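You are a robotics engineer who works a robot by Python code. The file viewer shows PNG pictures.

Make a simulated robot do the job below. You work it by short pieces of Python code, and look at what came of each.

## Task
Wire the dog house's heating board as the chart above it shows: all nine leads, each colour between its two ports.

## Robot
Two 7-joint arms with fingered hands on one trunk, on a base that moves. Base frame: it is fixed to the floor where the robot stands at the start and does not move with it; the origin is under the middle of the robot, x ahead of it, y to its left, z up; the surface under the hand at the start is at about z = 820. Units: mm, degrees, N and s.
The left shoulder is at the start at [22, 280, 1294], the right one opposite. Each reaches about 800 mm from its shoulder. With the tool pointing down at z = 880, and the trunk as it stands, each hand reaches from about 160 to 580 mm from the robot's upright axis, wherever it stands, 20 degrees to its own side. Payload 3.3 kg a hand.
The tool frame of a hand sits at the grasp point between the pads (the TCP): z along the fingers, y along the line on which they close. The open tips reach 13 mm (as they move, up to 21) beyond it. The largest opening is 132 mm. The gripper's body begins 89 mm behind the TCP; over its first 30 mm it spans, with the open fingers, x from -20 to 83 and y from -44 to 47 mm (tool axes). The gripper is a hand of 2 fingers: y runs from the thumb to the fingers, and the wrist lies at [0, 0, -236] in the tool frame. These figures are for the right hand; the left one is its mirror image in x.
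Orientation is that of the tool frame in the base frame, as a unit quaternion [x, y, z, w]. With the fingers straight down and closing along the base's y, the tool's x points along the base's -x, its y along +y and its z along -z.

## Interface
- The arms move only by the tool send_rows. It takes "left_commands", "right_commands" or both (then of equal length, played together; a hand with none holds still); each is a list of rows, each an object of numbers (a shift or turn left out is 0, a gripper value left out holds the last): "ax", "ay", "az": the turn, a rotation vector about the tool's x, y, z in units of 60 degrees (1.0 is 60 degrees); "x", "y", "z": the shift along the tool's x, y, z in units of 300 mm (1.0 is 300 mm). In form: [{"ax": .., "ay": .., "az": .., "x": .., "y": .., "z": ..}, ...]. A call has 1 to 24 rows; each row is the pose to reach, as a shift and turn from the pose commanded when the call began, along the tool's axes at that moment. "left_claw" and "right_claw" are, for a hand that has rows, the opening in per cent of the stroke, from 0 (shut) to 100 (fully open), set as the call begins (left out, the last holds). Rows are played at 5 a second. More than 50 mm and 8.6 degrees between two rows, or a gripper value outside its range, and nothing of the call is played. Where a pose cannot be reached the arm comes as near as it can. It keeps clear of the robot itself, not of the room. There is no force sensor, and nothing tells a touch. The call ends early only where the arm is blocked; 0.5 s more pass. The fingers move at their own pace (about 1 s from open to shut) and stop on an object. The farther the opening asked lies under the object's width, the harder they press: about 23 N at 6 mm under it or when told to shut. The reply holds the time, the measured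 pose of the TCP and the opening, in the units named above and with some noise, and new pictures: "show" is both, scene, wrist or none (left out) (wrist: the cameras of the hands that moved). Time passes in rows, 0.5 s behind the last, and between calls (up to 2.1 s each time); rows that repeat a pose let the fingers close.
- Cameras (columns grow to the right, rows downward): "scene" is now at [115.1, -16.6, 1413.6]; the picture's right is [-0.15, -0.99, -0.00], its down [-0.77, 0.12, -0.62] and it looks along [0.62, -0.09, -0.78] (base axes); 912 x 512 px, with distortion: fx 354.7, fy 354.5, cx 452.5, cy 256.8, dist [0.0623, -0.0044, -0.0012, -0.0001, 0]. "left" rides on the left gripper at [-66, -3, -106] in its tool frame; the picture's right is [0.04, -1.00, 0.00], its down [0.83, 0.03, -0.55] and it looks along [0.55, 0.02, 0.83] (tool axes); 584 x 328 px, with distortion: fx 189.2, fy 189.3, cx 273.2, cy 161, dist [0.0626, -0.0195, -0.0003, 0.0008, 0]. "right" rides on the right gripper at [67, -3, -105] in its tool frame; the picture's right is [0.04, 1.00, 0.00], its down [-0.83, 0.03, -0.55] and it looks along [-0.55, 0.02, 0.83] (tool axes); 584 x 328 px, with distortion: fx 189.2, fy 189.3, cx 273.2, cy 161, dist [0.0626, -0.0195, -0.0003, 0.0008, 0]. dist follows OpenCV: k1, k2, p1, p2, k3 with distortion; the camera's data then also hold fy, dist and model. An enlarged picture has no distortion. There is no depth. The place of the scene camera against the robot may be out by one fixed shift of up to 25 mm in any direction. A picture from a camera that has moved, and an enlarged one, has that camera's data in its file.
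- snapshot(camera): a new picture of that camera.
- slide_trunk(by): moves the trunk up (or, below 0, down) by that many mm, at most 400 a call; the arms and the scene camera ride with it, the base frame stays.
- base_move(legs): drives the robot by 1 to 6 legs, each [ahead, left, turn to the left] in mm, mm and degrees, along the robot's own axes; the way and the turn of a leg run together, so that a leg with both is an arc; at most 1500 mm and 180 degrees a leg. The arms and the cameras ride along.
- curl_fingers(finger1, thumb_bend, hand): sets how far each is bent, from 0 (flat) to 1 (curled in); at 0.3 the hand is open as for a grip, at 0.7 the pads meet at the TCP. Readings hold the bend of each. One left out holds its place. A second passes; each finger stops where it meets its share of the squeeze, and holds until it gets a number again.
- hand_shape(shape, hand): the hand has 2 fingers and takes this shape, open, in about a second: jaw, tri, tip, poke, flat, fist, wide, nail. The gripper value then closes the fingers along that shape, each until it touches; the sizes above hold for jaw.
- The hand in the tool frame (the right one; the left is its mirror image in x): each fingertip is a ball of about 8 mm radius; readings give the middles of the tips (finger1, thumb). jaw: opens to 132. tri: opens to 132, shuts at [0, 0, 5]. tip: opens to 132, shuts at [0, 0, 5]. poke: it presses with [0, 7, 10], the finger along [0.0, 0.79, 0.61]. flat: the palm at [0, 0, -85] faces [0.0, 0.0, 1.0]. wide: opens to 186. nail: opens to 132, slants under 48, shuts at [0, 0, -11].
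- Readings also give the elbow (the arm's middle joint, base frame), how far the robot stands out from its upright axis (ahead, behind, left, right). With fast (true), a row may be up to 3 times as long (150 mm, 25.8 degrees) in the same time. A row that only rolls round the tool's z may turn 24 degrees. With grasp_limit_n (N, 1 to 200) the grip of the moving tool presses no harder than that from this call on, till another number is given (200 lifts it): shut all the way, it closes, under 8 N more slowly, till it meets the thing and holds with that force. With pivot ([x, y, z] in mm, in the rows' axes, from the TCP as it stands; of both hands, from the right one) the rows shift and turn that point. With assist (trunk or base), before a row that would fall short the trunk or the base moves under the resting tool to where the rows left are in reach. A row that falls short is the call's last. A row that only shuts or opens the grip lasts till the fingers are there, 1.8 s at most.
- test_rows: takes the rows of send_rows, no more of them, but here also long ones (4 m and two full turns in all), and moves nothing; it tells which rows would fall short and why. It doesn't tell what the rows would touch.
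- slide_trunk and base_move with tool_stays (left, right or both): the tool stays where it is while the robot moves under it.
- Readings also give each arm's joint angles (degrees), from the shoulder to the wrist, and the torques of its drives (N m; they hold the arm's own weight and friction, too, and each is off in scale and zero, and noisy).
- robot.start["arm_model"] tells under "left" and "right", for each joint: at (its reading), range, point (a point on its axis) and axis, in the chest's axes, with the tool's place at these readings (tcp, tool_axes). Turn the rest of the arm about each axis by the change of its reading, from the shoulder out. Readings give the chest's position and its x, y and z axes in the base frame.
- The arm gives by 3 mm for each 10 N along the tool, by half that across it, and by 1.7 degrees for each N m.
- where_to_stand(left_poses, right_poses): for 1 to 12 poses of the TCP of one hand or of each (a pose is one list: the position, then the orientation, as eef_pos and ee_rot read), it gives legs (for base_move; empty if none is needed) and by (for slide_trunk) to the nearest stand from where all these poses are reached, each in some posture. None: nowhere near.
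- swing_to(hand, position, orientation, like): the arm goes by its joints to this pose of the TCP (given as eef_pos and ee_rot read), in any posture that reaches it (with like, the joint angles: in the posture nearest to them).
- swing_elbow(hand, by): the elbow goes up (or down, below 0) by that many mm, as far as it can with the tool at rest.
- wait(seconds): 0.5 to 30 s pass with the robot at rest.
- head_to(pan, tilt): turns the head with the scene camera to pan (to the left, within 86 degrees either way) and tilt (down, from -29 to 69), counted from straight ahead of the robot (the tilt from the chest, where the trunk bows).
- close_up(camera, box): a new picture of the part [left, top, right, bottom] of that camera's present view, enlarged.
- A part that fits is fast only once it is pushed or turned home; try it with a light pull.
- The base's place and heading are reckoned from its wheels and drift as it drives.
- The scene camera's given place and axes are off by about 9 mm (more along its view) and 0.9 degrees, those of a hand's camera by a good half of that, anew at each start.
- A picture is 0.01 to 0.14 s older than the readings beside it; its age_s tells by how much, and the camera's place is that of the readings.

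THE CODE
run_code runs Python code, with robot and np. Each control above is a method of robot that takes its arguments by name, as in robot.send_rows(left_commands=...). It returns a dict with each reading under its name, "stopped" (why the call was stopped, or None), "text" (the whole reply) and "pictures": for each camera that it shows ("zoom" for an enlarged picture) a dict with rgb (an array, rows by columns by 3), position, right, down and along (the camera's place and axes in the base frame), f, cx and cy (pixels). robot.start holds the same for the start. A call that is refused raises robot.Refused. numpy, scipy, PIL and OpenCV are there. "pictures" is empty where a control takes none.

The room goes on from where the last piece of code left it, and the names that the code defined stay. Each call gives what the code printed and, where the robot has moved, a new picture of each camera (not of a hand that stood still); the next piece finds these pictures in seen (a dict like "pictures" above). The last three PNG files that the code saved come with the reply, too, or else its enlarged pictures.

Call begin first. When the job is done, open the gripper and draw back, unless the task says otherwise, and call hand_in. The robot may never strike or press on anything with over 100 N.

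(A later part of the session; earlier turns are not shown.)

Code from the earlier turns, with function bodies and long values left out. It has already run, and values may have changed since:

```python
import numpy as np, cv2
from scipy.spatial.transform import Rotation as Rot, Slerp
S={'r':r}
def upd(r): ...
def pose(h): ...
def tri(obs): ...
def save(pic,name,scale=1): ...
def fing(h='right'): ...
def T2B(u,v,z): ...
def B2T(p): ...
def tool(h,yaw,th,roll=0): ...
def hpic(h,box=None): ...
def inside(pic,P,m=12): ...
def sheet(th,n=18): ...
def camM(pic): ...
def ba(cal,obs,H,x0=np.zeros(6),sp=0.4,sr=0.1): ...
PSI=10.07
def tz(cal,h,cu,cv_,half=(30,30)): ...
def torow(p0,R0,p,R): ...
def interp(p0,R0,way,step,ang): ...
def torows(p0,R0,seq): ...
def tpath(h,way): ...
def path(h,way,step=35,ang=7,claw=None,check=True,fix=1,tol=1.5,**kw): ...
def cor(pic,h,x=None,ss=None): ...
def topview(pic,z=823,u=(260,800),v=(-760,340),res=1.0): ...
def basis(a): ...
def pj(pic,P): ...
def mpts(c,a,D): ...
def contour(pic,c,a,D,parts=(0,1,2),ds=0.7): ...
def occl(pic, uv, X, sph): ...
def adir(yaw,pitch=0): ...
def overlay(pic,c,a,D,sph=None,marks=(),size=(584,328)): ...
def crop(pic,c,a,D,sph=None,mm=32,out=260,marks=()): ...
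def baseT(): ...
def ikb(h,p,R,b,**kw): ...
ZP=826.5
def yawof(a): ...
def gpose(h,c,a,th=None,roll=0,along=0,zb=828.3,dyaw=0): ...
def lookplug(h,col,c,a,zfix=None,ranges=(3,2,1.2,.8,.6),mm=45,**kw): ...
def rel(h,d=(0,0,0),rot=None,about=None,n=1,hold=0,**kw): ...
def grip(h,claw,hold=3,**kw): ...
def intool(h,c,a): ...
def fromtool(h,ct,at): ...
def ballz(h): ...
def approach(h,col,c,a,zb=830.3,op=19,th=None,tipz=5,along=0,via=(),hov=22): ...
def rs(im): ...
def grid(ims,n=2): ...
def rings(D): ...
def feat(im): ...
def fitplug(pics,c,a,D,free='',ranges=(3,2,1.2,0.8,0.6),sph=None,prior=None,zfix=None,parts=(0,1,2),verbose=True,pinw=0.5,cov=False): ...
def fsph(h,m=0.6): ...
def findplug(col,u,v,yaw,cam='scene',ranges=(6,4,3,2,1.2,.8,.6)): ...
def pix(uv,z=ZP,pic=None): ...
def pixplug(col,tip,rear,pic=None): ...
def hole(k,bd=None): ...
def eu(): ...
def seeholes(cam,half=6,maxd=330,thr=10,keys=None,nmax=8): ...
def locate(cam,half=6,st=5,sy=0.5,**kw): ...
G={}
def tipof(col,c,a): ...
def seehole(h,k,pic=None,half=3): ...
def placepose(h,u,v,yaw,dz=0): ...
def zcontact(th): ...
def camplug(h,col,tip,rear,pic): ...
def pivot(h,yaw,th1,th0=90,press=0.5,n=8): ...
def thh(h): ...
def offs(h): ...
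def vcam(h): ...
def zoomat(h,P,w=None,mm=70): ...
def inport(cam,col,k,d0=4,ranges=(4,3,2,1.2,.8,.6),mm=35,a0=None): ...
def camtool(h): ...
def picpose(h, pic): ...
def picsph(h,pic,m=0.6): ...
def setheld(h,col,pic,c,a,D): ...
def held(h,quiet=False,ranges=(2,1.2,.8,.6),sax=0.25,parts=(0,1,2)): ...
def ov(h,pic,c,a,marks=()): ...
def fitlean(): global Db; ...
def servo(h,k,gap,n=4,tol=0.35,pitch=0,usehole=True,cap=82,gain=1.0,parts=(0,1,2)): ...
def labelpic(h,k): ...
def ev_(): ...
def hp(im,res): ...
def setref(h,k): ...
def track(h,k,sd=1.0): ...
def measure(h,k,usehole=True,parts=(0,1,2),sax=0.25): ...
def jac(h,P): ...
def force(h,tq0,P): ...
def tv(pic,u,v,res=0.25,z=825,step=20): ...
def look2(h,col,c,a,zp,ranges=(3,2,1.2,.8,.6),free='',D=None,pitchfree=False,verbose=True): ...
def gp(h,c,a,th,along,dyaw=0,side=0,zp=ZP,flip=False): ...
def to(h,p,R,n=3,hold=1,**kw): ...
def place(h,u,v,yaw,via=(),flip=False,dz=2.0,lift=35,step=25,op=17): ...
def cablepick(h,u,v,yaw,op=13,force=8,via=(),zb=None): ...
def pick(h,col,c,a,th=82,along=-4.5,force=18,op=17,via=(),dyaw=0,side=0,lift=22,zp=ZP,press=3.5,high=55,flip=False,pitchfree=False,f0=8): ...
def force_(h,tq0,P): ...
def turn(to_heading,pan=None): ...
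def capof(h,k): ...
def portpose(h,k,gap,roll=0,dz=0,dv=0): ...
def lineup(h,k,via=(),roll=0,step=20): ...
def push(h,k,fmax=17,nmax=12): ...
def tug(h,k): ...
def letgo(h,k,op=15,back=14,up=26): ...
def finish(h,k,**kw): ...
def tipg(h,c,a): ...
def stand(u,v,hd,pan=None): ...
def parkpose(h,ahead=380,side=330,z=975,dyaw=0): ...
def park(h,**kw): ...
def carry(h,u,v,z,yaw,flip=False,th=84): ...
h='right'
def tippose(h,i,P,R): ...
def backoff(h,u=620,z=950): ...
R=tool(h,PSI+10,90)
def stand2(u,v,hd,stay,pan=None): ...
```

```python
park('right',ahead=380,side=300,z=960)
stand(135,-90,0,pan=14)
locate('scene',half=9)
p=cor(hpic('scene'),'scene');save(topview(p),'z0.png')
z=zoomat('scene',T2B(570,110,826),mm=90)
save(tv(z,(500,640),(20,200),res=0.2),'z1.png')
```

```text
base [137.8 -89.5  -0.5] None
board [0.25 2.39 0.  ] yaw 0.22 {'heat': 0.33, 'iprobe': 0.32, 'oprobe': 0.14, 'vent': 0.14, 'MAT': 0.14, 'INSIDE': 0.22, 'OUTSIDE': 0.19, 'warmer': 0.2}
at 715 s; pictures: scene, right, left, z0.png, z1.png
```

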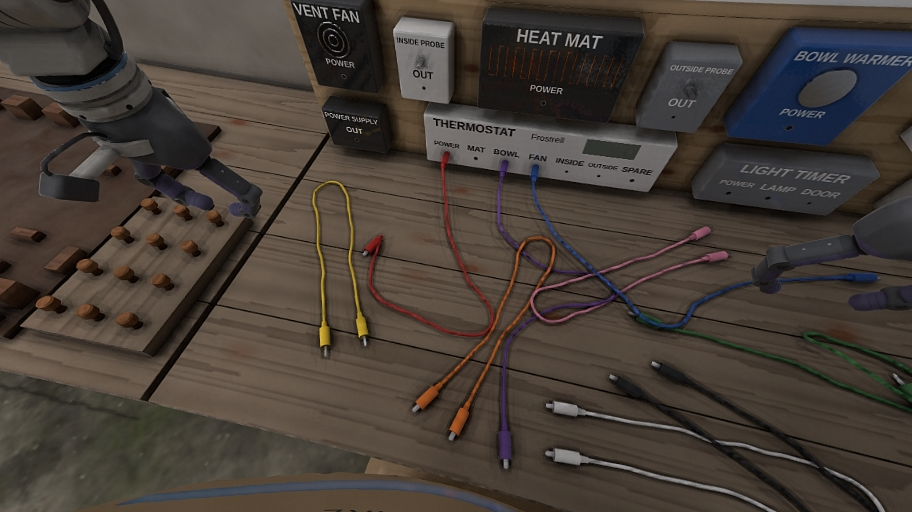

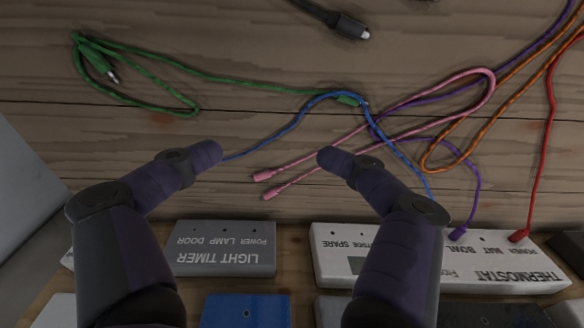

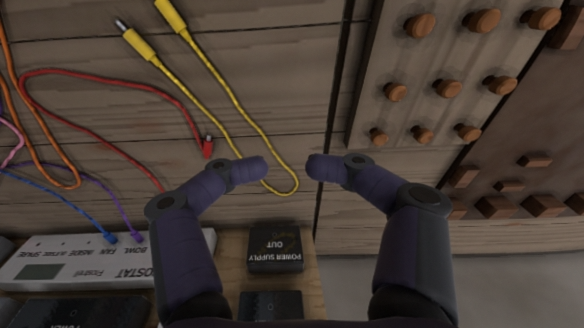

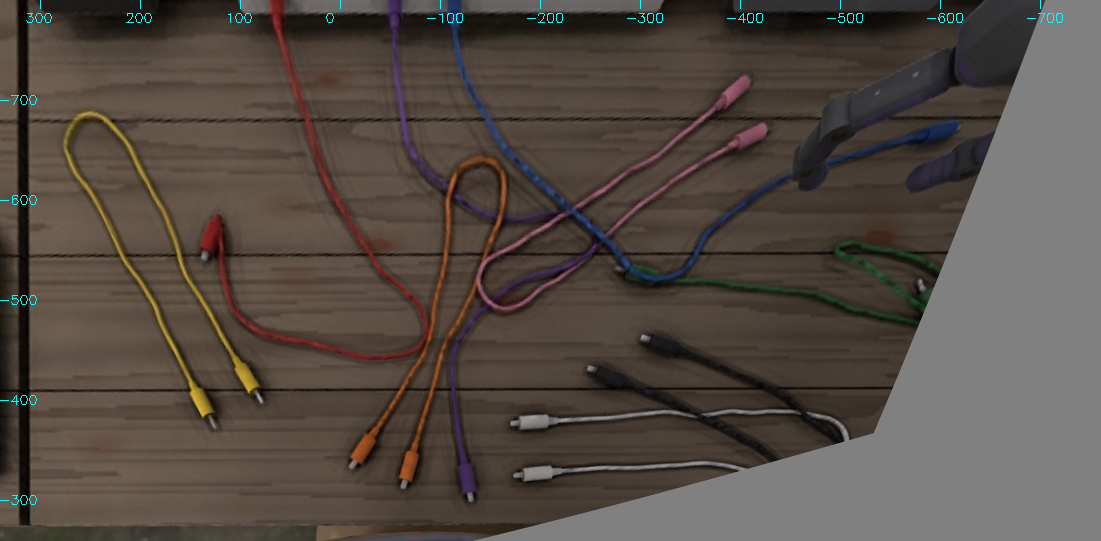

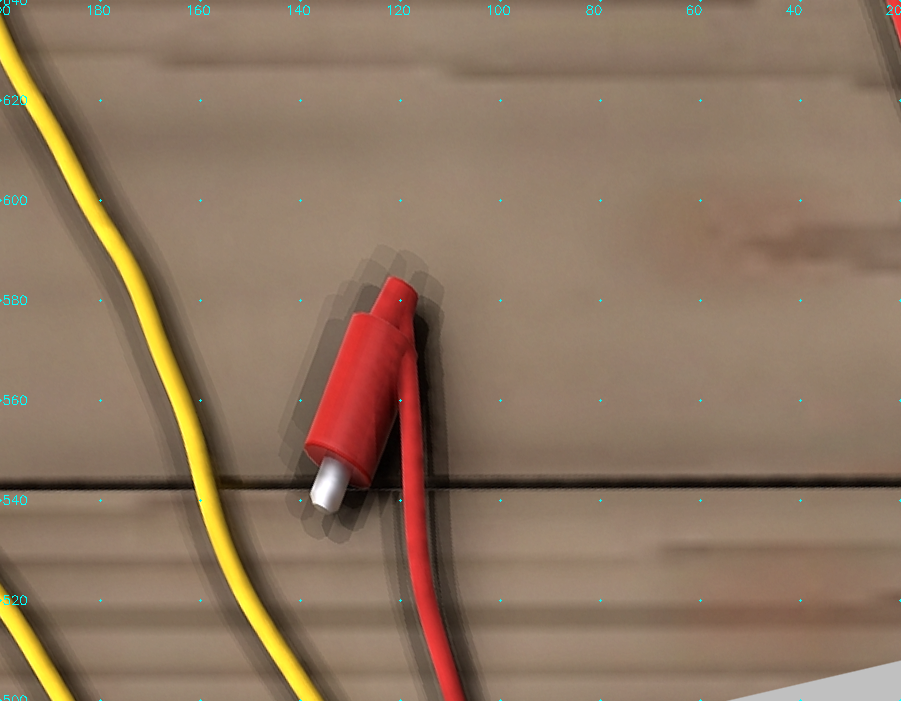

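```python
h='left'
ims=cablepick(h,521,116,7,op=11,force=8,via=[(T2B(500,140,920),tool(h,PSI+5,88))])
save(grid(ims),'z1.png')
```

```text
nail w 0.3 tips [[0.1, 6.8, -11.6], [0.2, -8.1, -12.2]] bend [0.75, 0.88]
at 723 s; pictures: scene, left, z1.png
```

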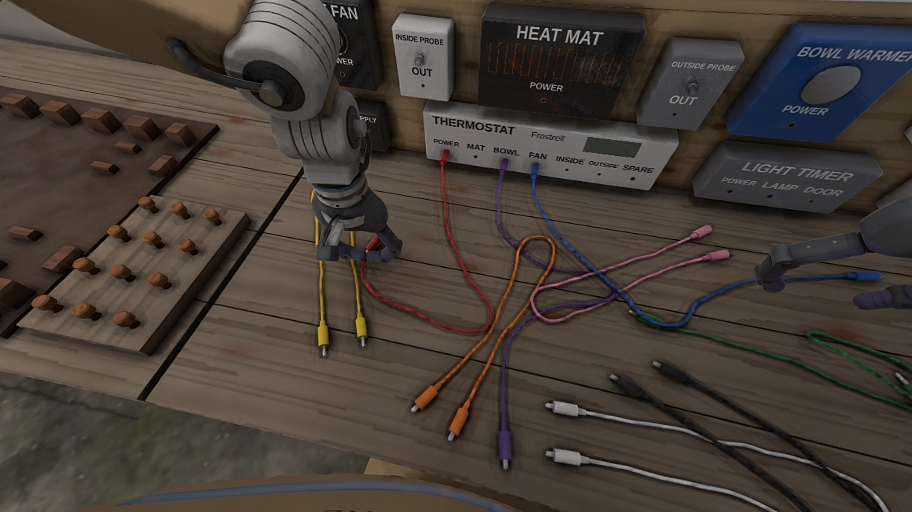

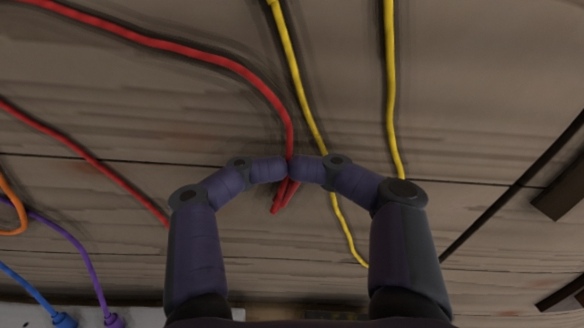

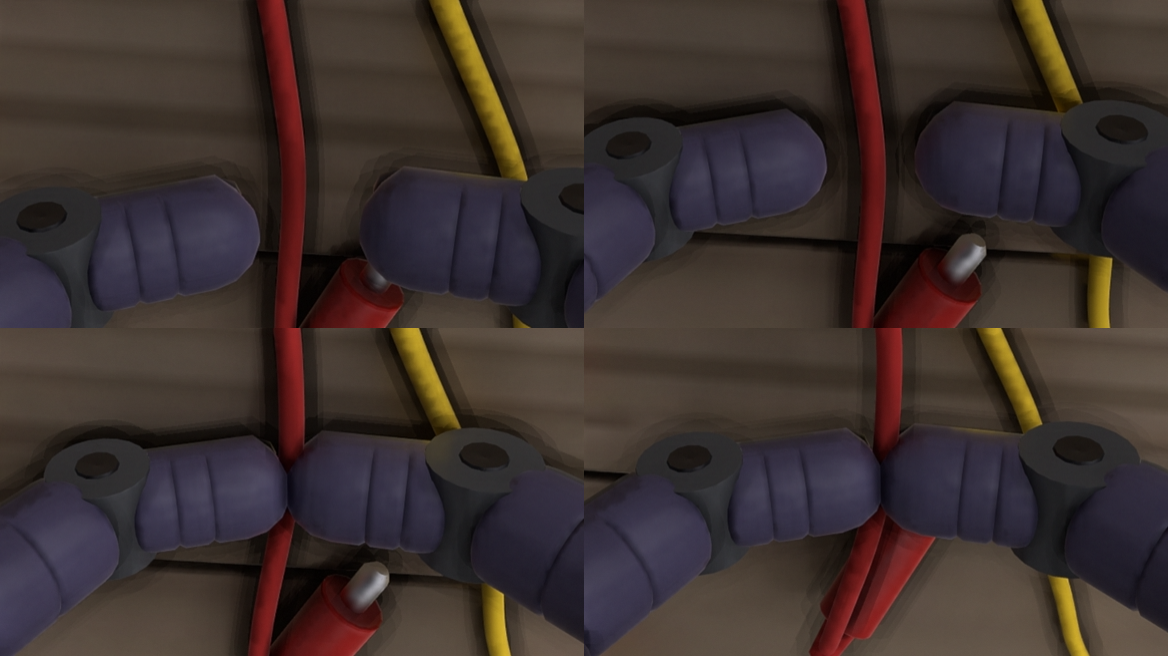

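```python
R=tool(h,PSI+20,90)
path(h,[(T2B(515,80,822),R),(T2B(490,45,822),R),(T2B(460,35,822),R)],step=10,fix=0);rel(h,hold=1)
save(zoomat(h,T2B(530,70,826),mm=70),'z1.png')
```

```text
at 726 s; pictures: scene, left, z1.png
```

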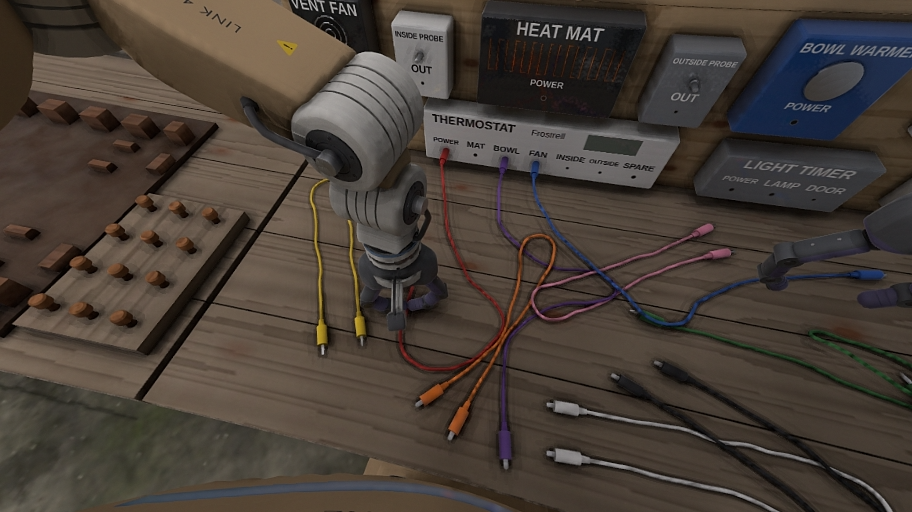

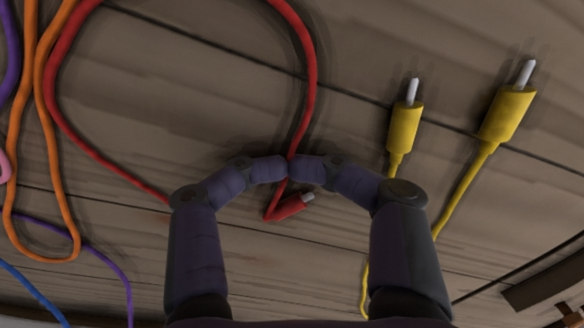

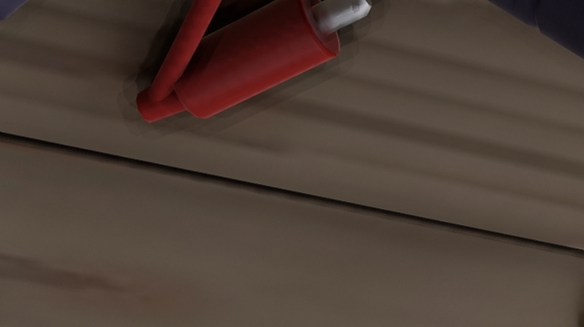

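```python
R=tool(h,PSI+5,90)
path(h,[(T2B(490,50,890),R),(T2B(580,85,905),R)],step=18,fix=0);rel(h,hold=4)
ps=cor(hpic('scene'),'scene');z=zoomat('scene',T2B(620,85,870),mm=80);save(z,'z0.png')
z=zoomat(h,T2B(630,85,870),mm=60);save(z,'z1.png')
```

```text
at 730 s; pictures: scene, left, z0.png, z1.png
```

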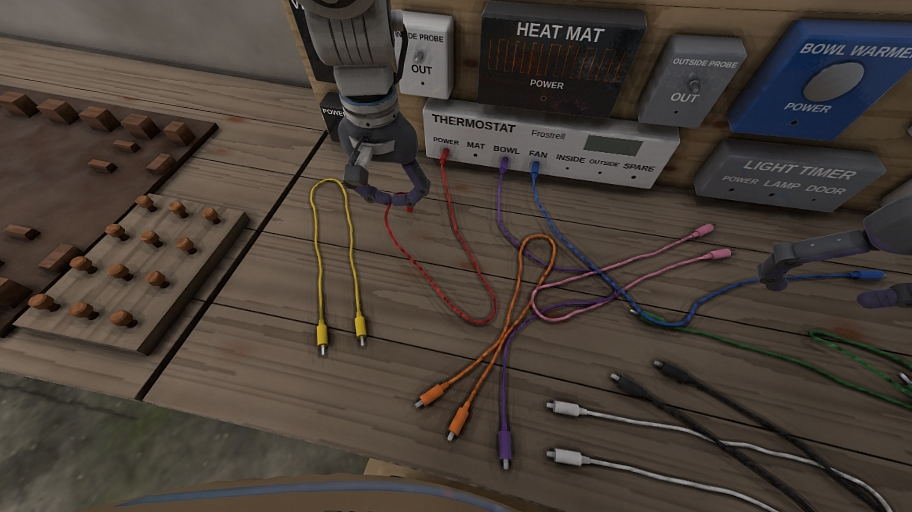

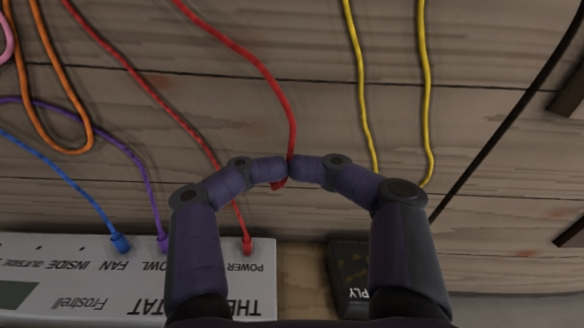

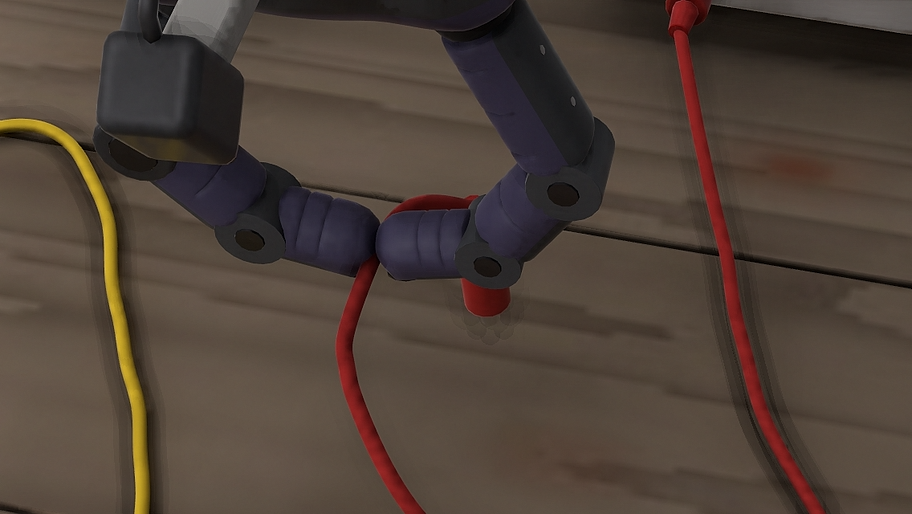

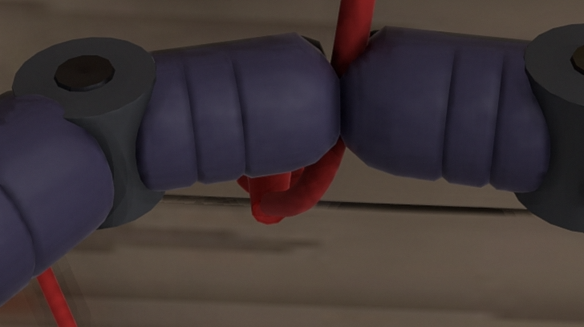

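```python
zs=zoomat('scene',T2B(620,85,870),mm=80);zl=zoomat(h,T2B(630,85,870),mm=60)
Pr=tri([(zs,(478,207)),(zl,(268,207))]);print(Pr, B2T(Pr[0]))
zr=B2T(Pr[0])[2];dz=zr-46-820
print('tip above table',dz)
z1=905-dz-5
path(h,[(T2B(585,92,z1+9),R),(T2B(575,92,z1),R),(T2B(555,90,z1-9),R),(T2B(525,86,z1-28),R),(T2B(485,78,824),R)],step=8,fix=0);rel(h,hold=1)
save(zoomat(h,T2B(560,75,826),mm=70),'z1.png')
```

```text
(array([607.08, 189.42, 878.9 ]), [0.3, 0.3]) [630.85  80.35 878.9 ]
tip above table 12.899730314226645
at 735 s; pictures: scene, left, z1.png
```

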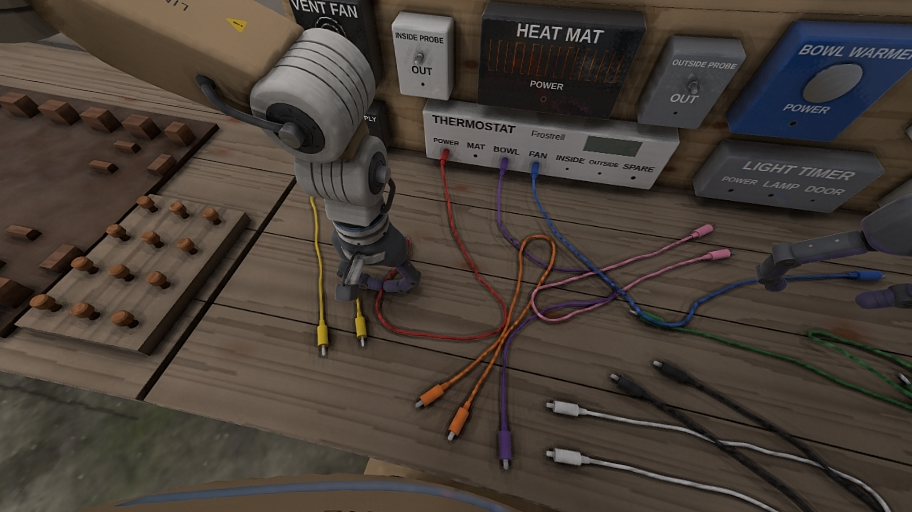

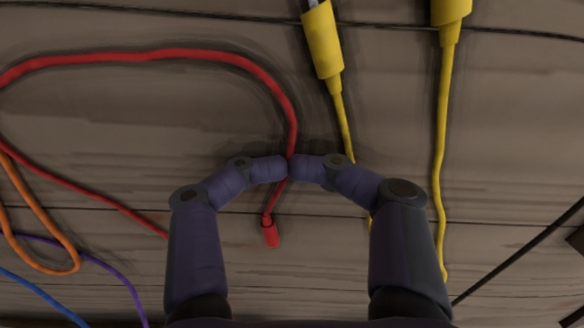

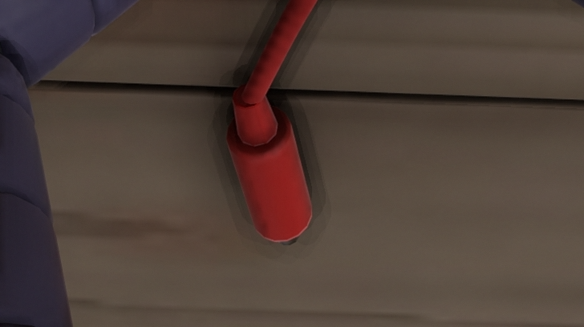

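```python
grip(h,24,hold=3);rel(h,[0,0,40],n=3,hold=1)
pic=cor(hpic(h),h);save(pic,'z0.png')
def autoplug(cam,col,u,v,half=45,yaw0=None,pic=None,ranges=(4,3,2,1.2,.8,.6)):
    z=zoomat(cam,T2B(u,v,ZP),mm=half*1.8);save(tv(z,(int(u-half),int(u+half)),(int(v-half),int(v+half)),res=0.2),'z1.png')
autoplug(h,'red',565,72)
```

```text
at 738 s; pictures: scene, left, z0.png, z1.png
```

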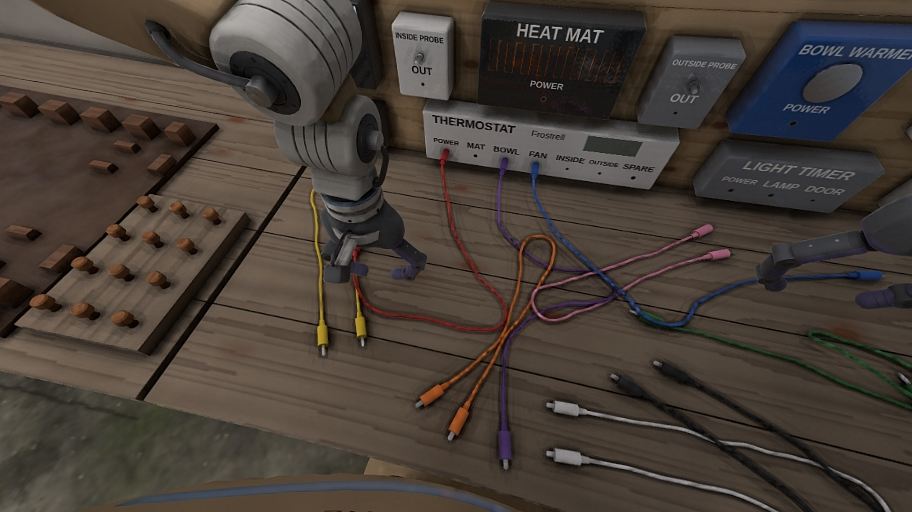

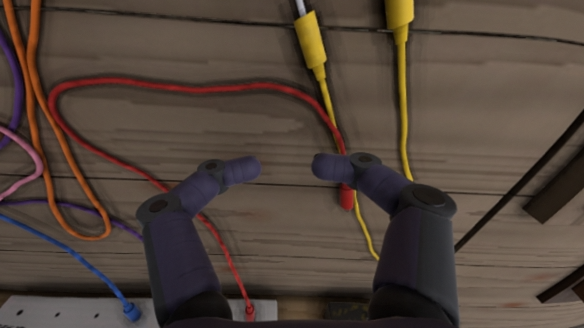

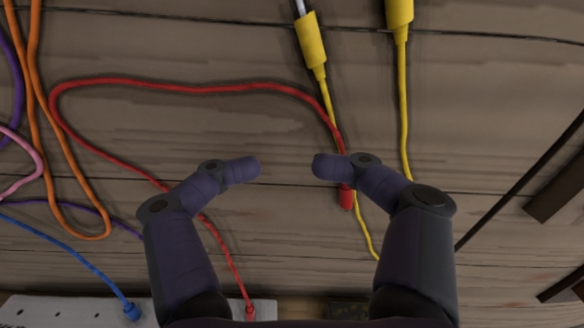

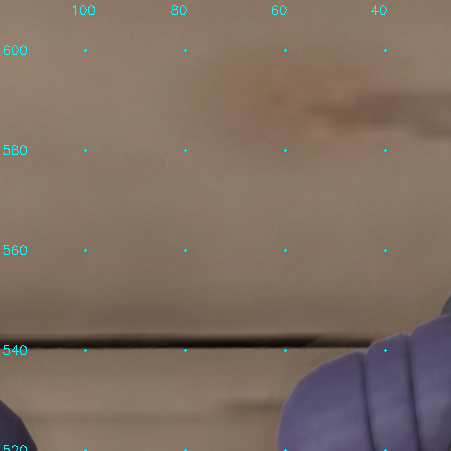

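```python
path(h,[(T2B(560,145,872),tool(h,PSI+10,84))],fix=0);rel(h,hold=1)
def tvat(cam,u,v,half=45,res=0.2,name='z1.png'):
    z=zoomat(cam,T2B(u,v,ZP),mm=half*2.0);im=tv(z,(int(u-half),int(u+half)),(int(v-half*1.3),int(v+half*1.3)),res=res)
    if name:save(im,name)
    return im
tvat(h,555,150,half=55,res=0.17);
```

```text
at 740 s; pictures: scene, left, z1.png
```

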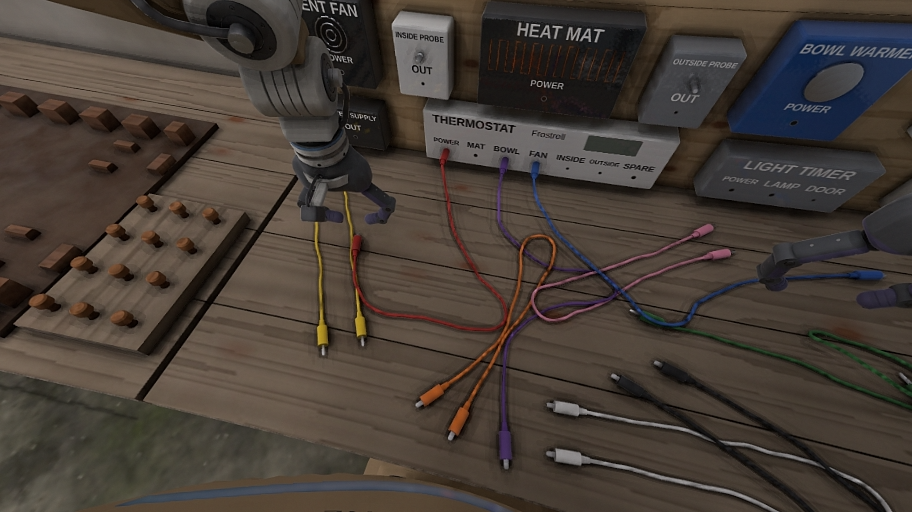

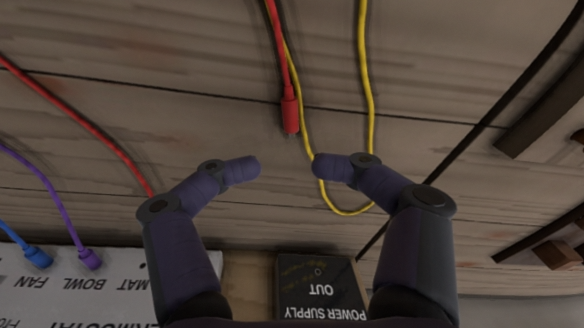

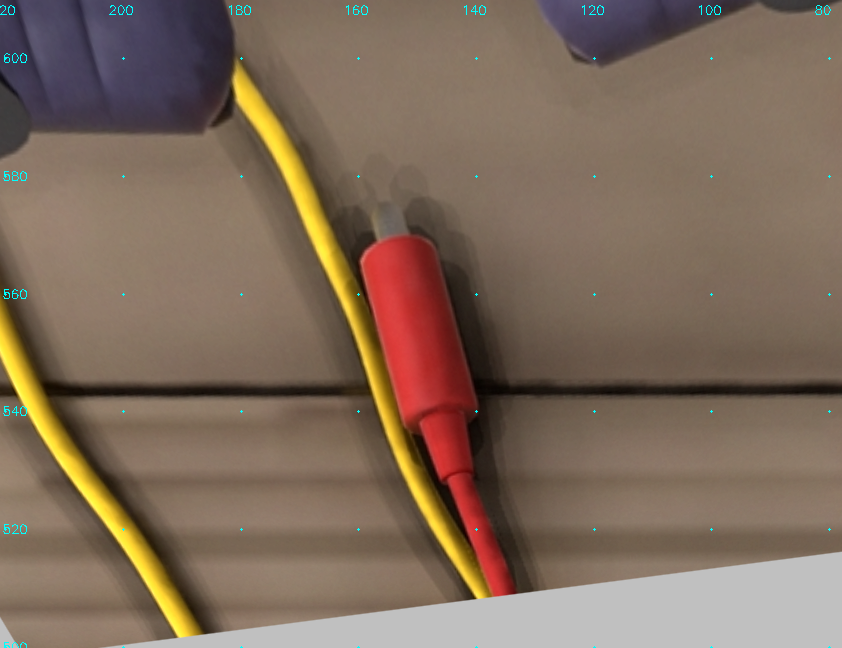

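```python
def gatepick(h,col,c,a,ahead=45,side0=-15,th=82,along=-4.5,op=15,force=18,lift=22,press=3.5,f0=8,flip=False,dyaw=0):
    kw=dict(flip=flip,dyaw=dyaw)
    p,R=gp(h,c,a,th,ahead,side=side0,**kw);path(h,[(p+[0,0,22],R)],claw=op,fix=0);rel(h,hold=2)
    c,a,D,pic,im0=look2(h,col,c,a,ZP,ranges=(5,4,3,2,1.2,.8,.6))
    tq0=np.array(S['r'][h+'_joint torques'])
    p,R=gp(h,c,a,th,ahead,side=side0,**kw);to(h,p-[0,0,1.0],R,n=3);print('F',force_(h,tq0,p))
    p,R=gp(h,c,a,th,ahead-3,**kw);to(h,p-[0,0,1.0],R,n=3)
    c,a,D,pic,im1=look2(h,col,c,a,ZP,ranges=(5,4,3,2,1.2,.8,.6))
    p,R=gp(h,c,a,th,along,**kw);to(h,p-[0,0,1.0],R,n=8);print('F',force_(h,tq0,p))
    c,a,D,pic,im2=look2(h,col,c,a,ZP,ranges=(5,4,3,2,1.2,.8,.6))
    return c,a,[im0,im1,im2],tq0
def closeon(h,col,c,a,tq0,th=82,along=-4.5,force=18,lift=22,press=3.5,f0=8,flip=False,dyaw=0,side=0):
    p,R=gp(h,c,a,th,along,flip=flip,dyaw=dyaw,side=side);to(h,p-[0,0,press*0.6],R,n=2);print('down F',force_(h,tq0,p))
    grip(h,0,hold=3,grasp_limit_n=f0)
    c,a,D,pic,im2=look2(h,col,c,a,ZP,verbose=True,free='R r1 r2');setheld(h,col,pic,c,a,D);print('closed: off %.1f ax %.1f w %.1f'%(*offs(h),S['r'][h+'_width']))
    rel(h,[0,0,lift+press],n=4,hold=0)
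    if force!=f0:grip(h,0,hold=2,grasp_limit_n=force)
    c,a,pic=held(h);return [im2,ov(h,pic,c,a)]
c,a_,im=findplug('red',553.5,149.5,15,cam=h)
c,a_,ims,tq0=gatepick(h,'red',c,a_,ahead=45,side0=-15)
save(grid(ims),'z1.png')
```

```text
fit c [551.72 149.5  826.52] yaw 15.1 pitch 0.1 {} n 182 inl 0.96
fit c [553.15 149.69 826.53] yaw 15.1 pitch 0.0 {} n 181 inl 0.98
F [ 0.48 -0.23 -1.21]
fit c [552.81 150.45 826.52] yaw 15.0 pitch 0.0 {} n 172 inl 0.99
F [-3.47 -1.58 -8.32]
fit c [552.28 149.99 826.49] yaw 15.2 pitch -0.1 {} n 156 inl 0.92
at 745 s; pictures: scene, left, z1.png
```

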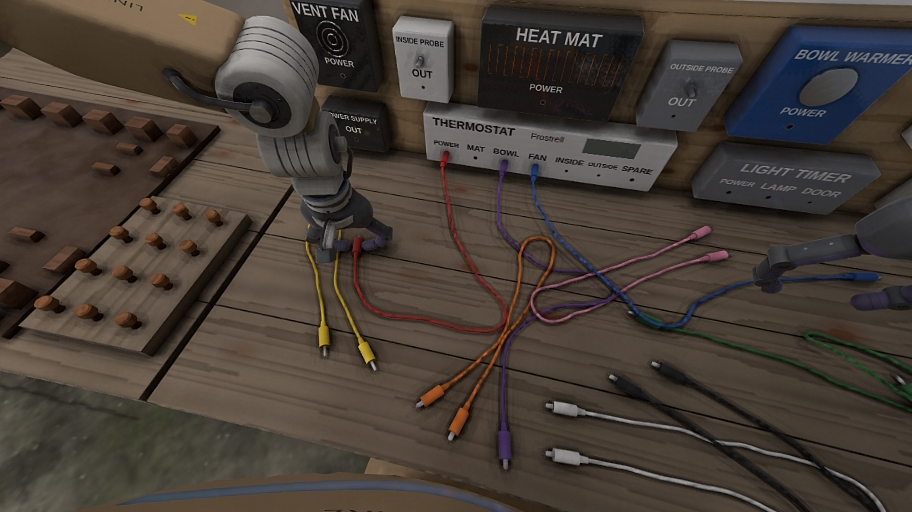

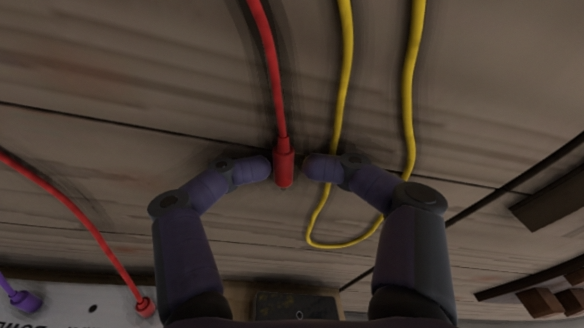

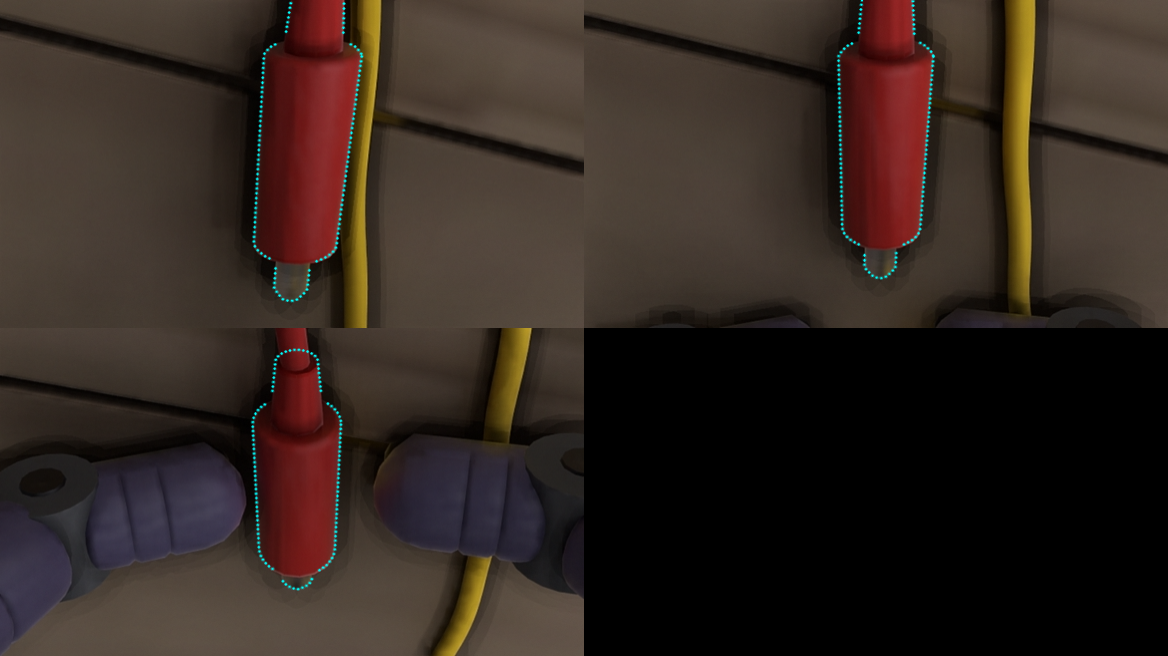

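```python
ims=closeon(h,'red',c,a_,tq0,press=2.5)
save(grid(ims),'z0.png')
ims,ok=lineup(h,'supply',via=[carry(h,620,200,865,5,th=82)],roll=0)
save(grid(ims),'z1.png');print(ok)
```

```text
down F [ -3.85  -2.7  -10.61]
fit c [551.65 150.78 826.51] yaw 18.0 pitch 0.2 {'R': 6.35, 'r1': 3.97, 'r2': 2.91} n 103 inl 0.95
closed: off 1.3 ax 6.8 w 11.5
  held: off 2.5 ax 7.0 y -1.7 th 83.3 yawrel -2.3 w 8.6
left hand would fall short: row 5 (row 5: joint 3 at its end (1 is at the shoulder); short by 33.0 mm and 0.0 degrees; another posture of the arm reaches the last pose; with assist the robot looks for a place from which the rows are in reach)
left fingertips at the last pose, as now bent (base frame): [[700.0, 341.0, 868.0], [696.0, 364.0, 869.0]]
Traceback (most recent call last):
  File "code128", line 4, in <module>
    ims,ok=lineup(h,'supply',via=[carry(h,620,200,865,5,th=82)],roll=0)
           ~~~~~~^^^^^^^^^^^^^^^^^^^^^^^^^^^^^^^^^^^^^^^^^^^^^^^^^^^^^^
  File "code87", line 12, in lineup
    if not ok:print(t);raise RuntimeError('reach')
                       ^^^^^^^^^^^^^^^^^^^^^^^^^^^
RuntimeError: reach
at 749 s; pictures: scene, left, z0.png
```

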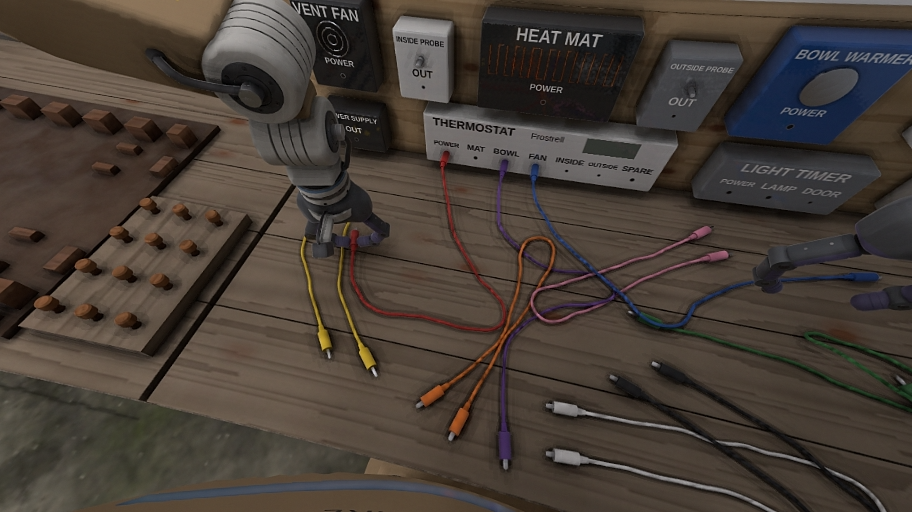

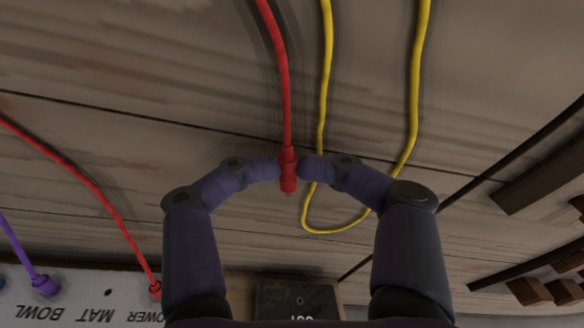

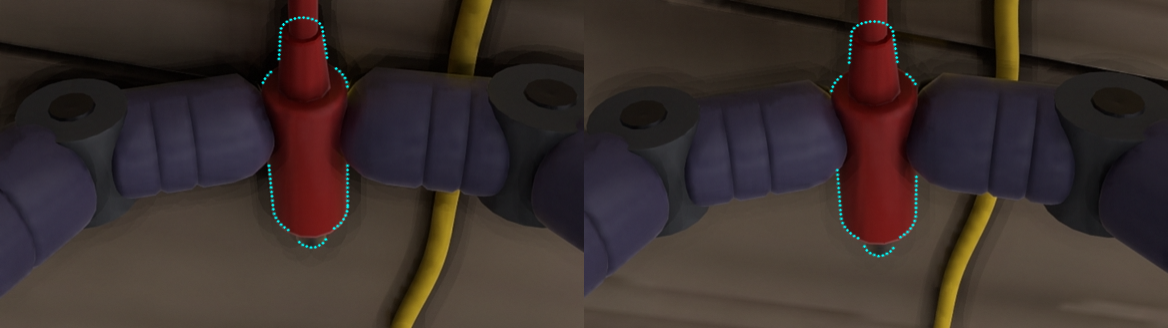

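```python
p2,R2=portpose(h,'supply',-17,0)
for b in [(138,-90,0),(140,-65,0),(140,-90,-10),(140,-65,-10),(140,-65,-18),(140,-90,-18)]:
    o=ikb(h,p2,R2,b,n=1);print(b,o[0],o[1],o[2].round(0),o[3].round(0))
print([ (k,v) for k,v in S['r'].items() if 'stand' in k or 'out' in k])
print(B2T(pose('right')[0]),B2T(S['r']['right_elbow']))
```

```text
(138, -90, 0) 21.6 0.0 [  93.    4. -147.   21.  -50.   47.   38.] [ 456.  197. 1166.]
(140, -65, 0) 19.7 0.0 [  93.    1. -147.   22.  -50.   47.   40.] [ 458.  209. 1167.]
(140, -90, -10) 0.0 17.0 [  95.   23. -124.   33.  -67.   26.   25.] [ 504.  225. 1186.]
(140, -65, -10) 0.0 17.0 [  96.   21. -123.   34.  -67.   25.   28.] [ 505.  239. 1188.]
(140, -65, -18) 0.0 16.0 [ 100.   43. -118.   61.  -68.   12.   37.] [ 526.  294. 1205.]
(140, -90, -18) 0.0 16.0 [ 100.   45. -118.   60.  -68.   12.   33.] [ 522.  281. 1203.]
[("left joints allow a turn about the tool's z of", [270.0, -80.0]), ('stands out', [431.0, 311.0, 464.0, 527.0])]
[ 511.99 -396.33  961.8 ] [ 351.35 -541.98 1324.  ]
at 749 s; pictures: none, as the robot has not moved
```

```python
park('right',ahead=450,side=210,z=975)
print(B2T(S['r']['right_elbow']),S['r']['stands out'])
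path(h,[carry(h,590,180,865,8,th=82)],step=20,fix=0)
stand2(138,-80,-15,'left',pan=30)
print(B2T(S['r']['right_elbow']),S['r']['stands out'])
locate('scene',half=9)
ims,ok=lineup(h,'supply',via=[carry(h,640,215,865,3,th=82)],roll=0)
save(grid(ims),'z1.png');print(ok)
```

```text
[ 406.43 -441.67 1323.6 ] [482.0, 311.0, 465.0, 423.0]
base [140.8 -78.3 -14.2] None
[ 312.97 -489.87 1325.5 ] [480.0, 307.0, 570.0, 424.0]
board [0.74 4.6  0.01] yaw 0.45 {'heat': 0.38, 'iprobe': 0.36, 'oprobe': 0.09, 'vent': 0.13, 'MAT': 0.15, 'INSIDE': 0.16, 'OUTSIDE': 0.21, 'warmer': 0.21}
  held: off 2.6 ax 6.9 y -1.6 th 84.7 yawrel -2.1 w 8.2
board [ 0.05  6.27 -0.32] yaw 0.03 {'supply': 0.05, 'MAT': 0.09}
  gap 32.3 dv 2.20 dz -2.62 | yaw 0.3 pitch 2.0 | hole | off 2.5 ax 6.9 th 84.7 hand 82.8 w 8.2 | tq [12.65, -1.78, 4.55, -1.45, 0.05, -0.02]
  gap 15.6 dv 0.45 dz 0.27 | yaw 0.2 pitch 1.3 | hole | off 2.4 ax 6.8 th 84.2 hand 82.9 w 8.2 | tq [13.42, -0.86, 4.28, -1.38, 0.16, -0.07]
board [ 0.05  5.73 -1.3 ] yaw 0.03 {'supply': 0.0}
  gap 15.5 dv 0.42 dz 0.28 | yaw 0.2 pitch 1.3 | trk 1.00 [-0.1  0.  -0. ] | off 2.4 ax 6.8 th 84.1 hand 82.9 w 8.2 | tq [13.42, -0.86, 4.28, -1.38, 0.16, -0.07]
  gap 2.4 dv 1.35 dz -0.42 | yaw 0.3 pitch 1.3 | trk 0.98 [ 0.4 -0.3  0.5] | off 2.3 ax 6.7 th 84.2 hand 82.9 w 8.2 | tq [14.17, -0.58, 4.02, -1.66, 0.08, -0.05]
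  gap 3.4 dv -0.29 dz -0.77 | yaw 0.2 pitch 1.6 | trk 0.98 [-0.6  1.3  0.9] | off 2.4 ax 6.8 th 84.4 hand 82.7 w 8.2 | tq [14.12, -0.76, 3.96, -1.55, 0.04, -0.06]
  gap 2.4 dv 0.23 dz 0.09 | yaw 0.3 pitch 1.4 | trk 0.98 [ 0.5 -0.2 -1.4] | off 2.3 ax 6.7 th 84.1 hand 82.7 w 8.2 | tq [13.46, -1.67, 3.82, -1.96, 0.12, 0.01]
True
at 761 s; pictures: scene, right, left, z1.png
```

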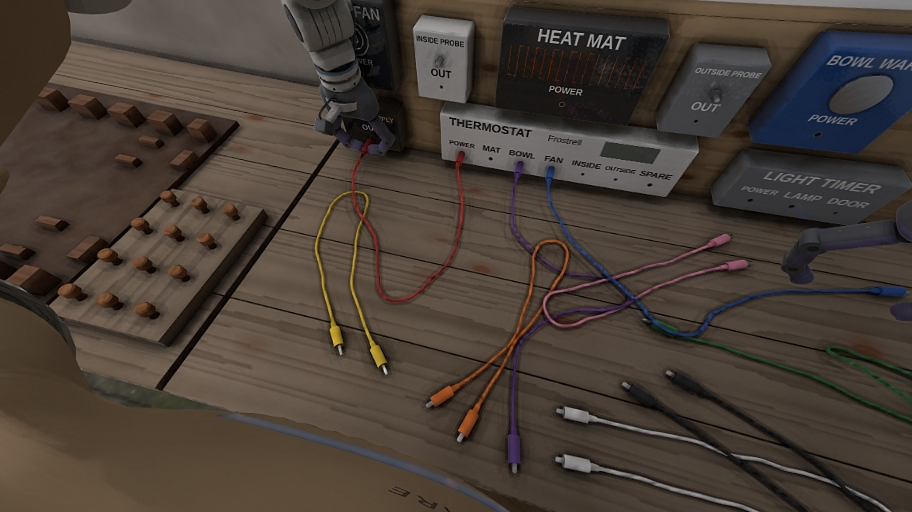

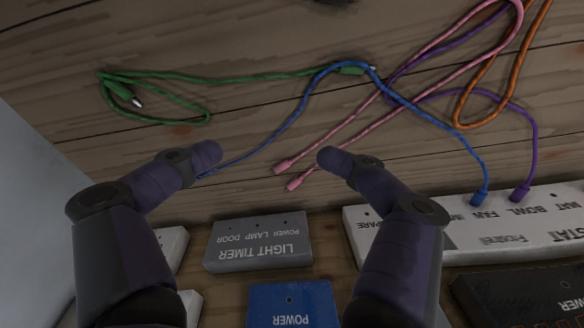

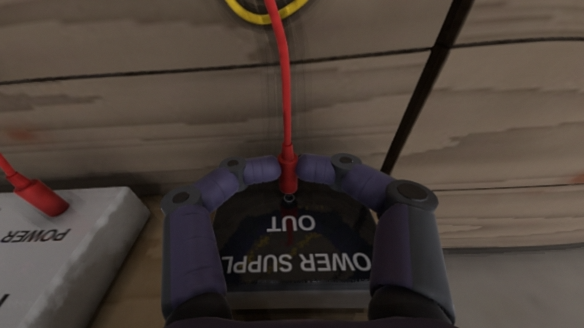

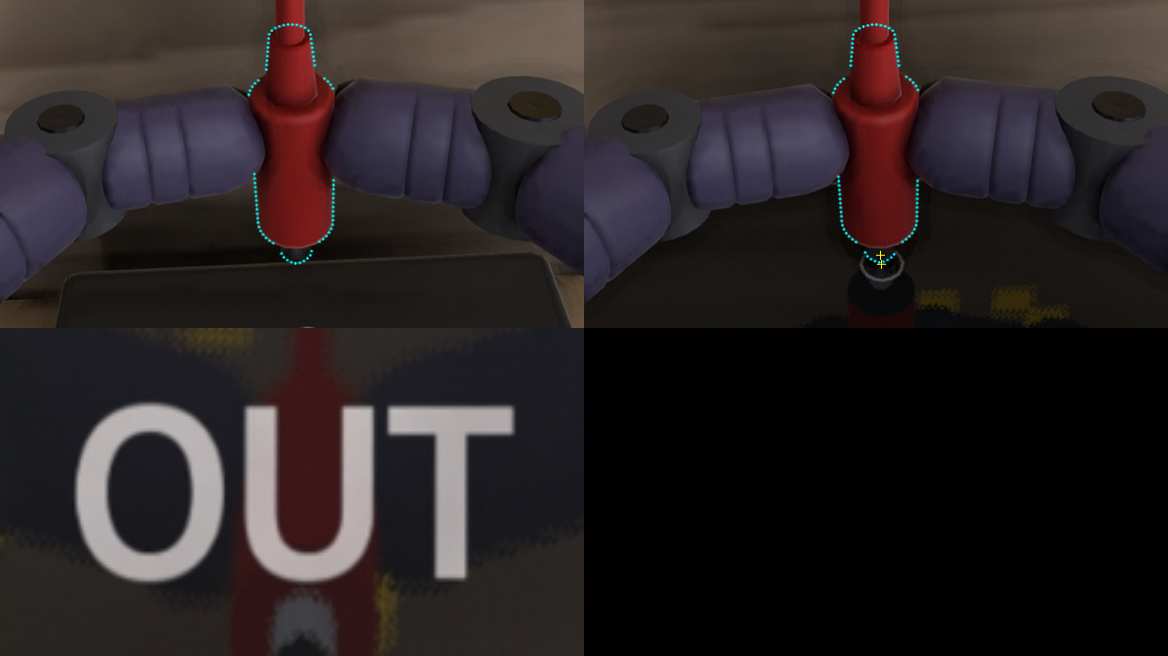

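```python
finish(h,'supply')
```

```text
gap 2.4 dv 0.27 dz 0.05 | yaw 0.3 pitch 1.4 | trk 0.98 [ 0.  0. -0.] | off 2.3 ax 6.7 th 84.1 hand 82.7 w 8.2 | tq [13.46, -1.67, 3.82, -1.96, 0.12, 0.01]
  gap 1.0 dv -0.01 dz -1.80 | yaw -0.7 pitch 4.7 | trk 0.98 [-0.8 -0.3  0.9] | off 2.4 ax 6.6 th 87.4 hand 82.7 w 7.9 | tq [13.64, -1.62, 3.8, -2.19, 0.28, -0.19]
      F [ 1.08  0.31 -0.31]
  gap -1.5 dv -0.03 dz -1.55 | yaw 0.4 pitch 9.0 | trk 0.98 [ 0.3 -0.  -1.4] | off 3.0 ax 6.5 th 91.8 hand 82.7 w 5.9 | tq [14.84, -1.09, 4.35, -2.44, 0.9, -0.53]
      F [3.37 0.23 0.49]
slipping
NOT SEATED
at 763 s; pictures: scene, left, z1.png
```

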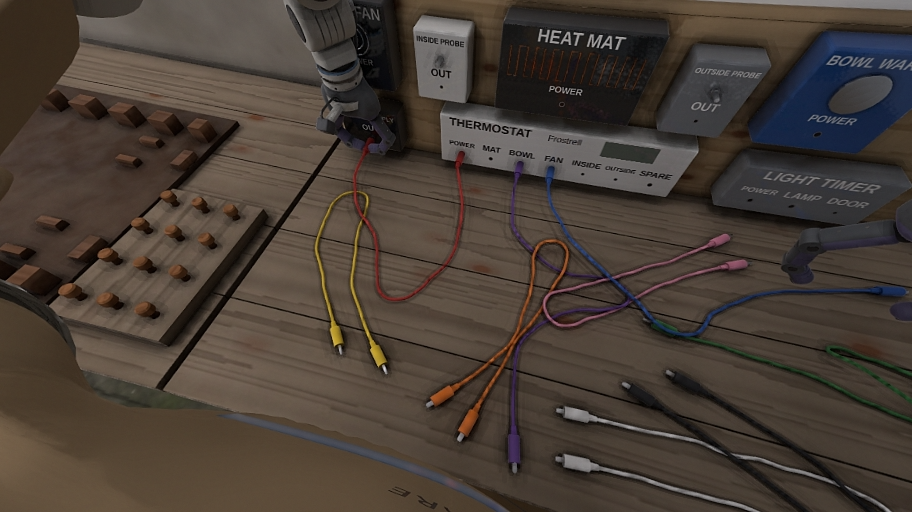

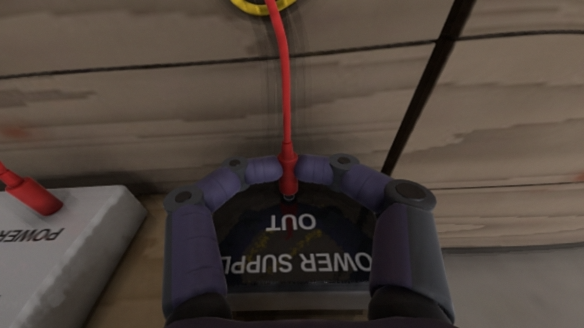

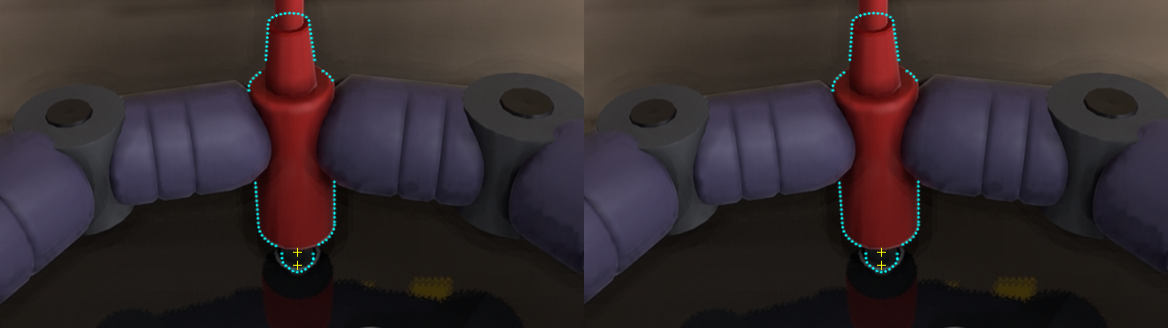

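```python
k='supply';tq0=G[h]['tq0']
z0=zoomat('scene',hole(k)-8*eu(),mm=25)['rgb']
for i in range(2):
    rel(h,[0,0,2.0],n=2,hold=1);c,a,t,P,pic=measure(h,k,parts=(0,2),sax=0.5);print(force_(h,tq0,t))
z1=zoomat('scene',hole(k)-8*eu(),mm=25)['rgb']
save(grid([z0,z1,ov(h,pic,c,a,marks=[P,t])]),'z1.png')
```

```text
gap -1.7 dv -0.04 dz -1.55 | yaw -0.1 pitch 4.4 | trk 0.98 [ 0.3 -0.8  0.5] | off 2.8 ax 6.6 th 87.0 hand 82.7 w 6.1 | tq [14.95, -1.81, 4.17, -2.89, 0.7, -0.47]
[2.7  0.35 1.03]
  gap -1.5 dv -0.02 dz -1.55 | yaw -0.2 pitch 1.1 | trk 0.98 [-0.3  1.   0.8] | off 3.4 ax 6.7 th 83.8 hand 82.7 w 5.6 | tq [14.72, -0.73, 3.97, -1.84, 0.18, -0.2]
[0.05 0.7  2.07]
at 764 s; pictures: scene, left, z1.png
```

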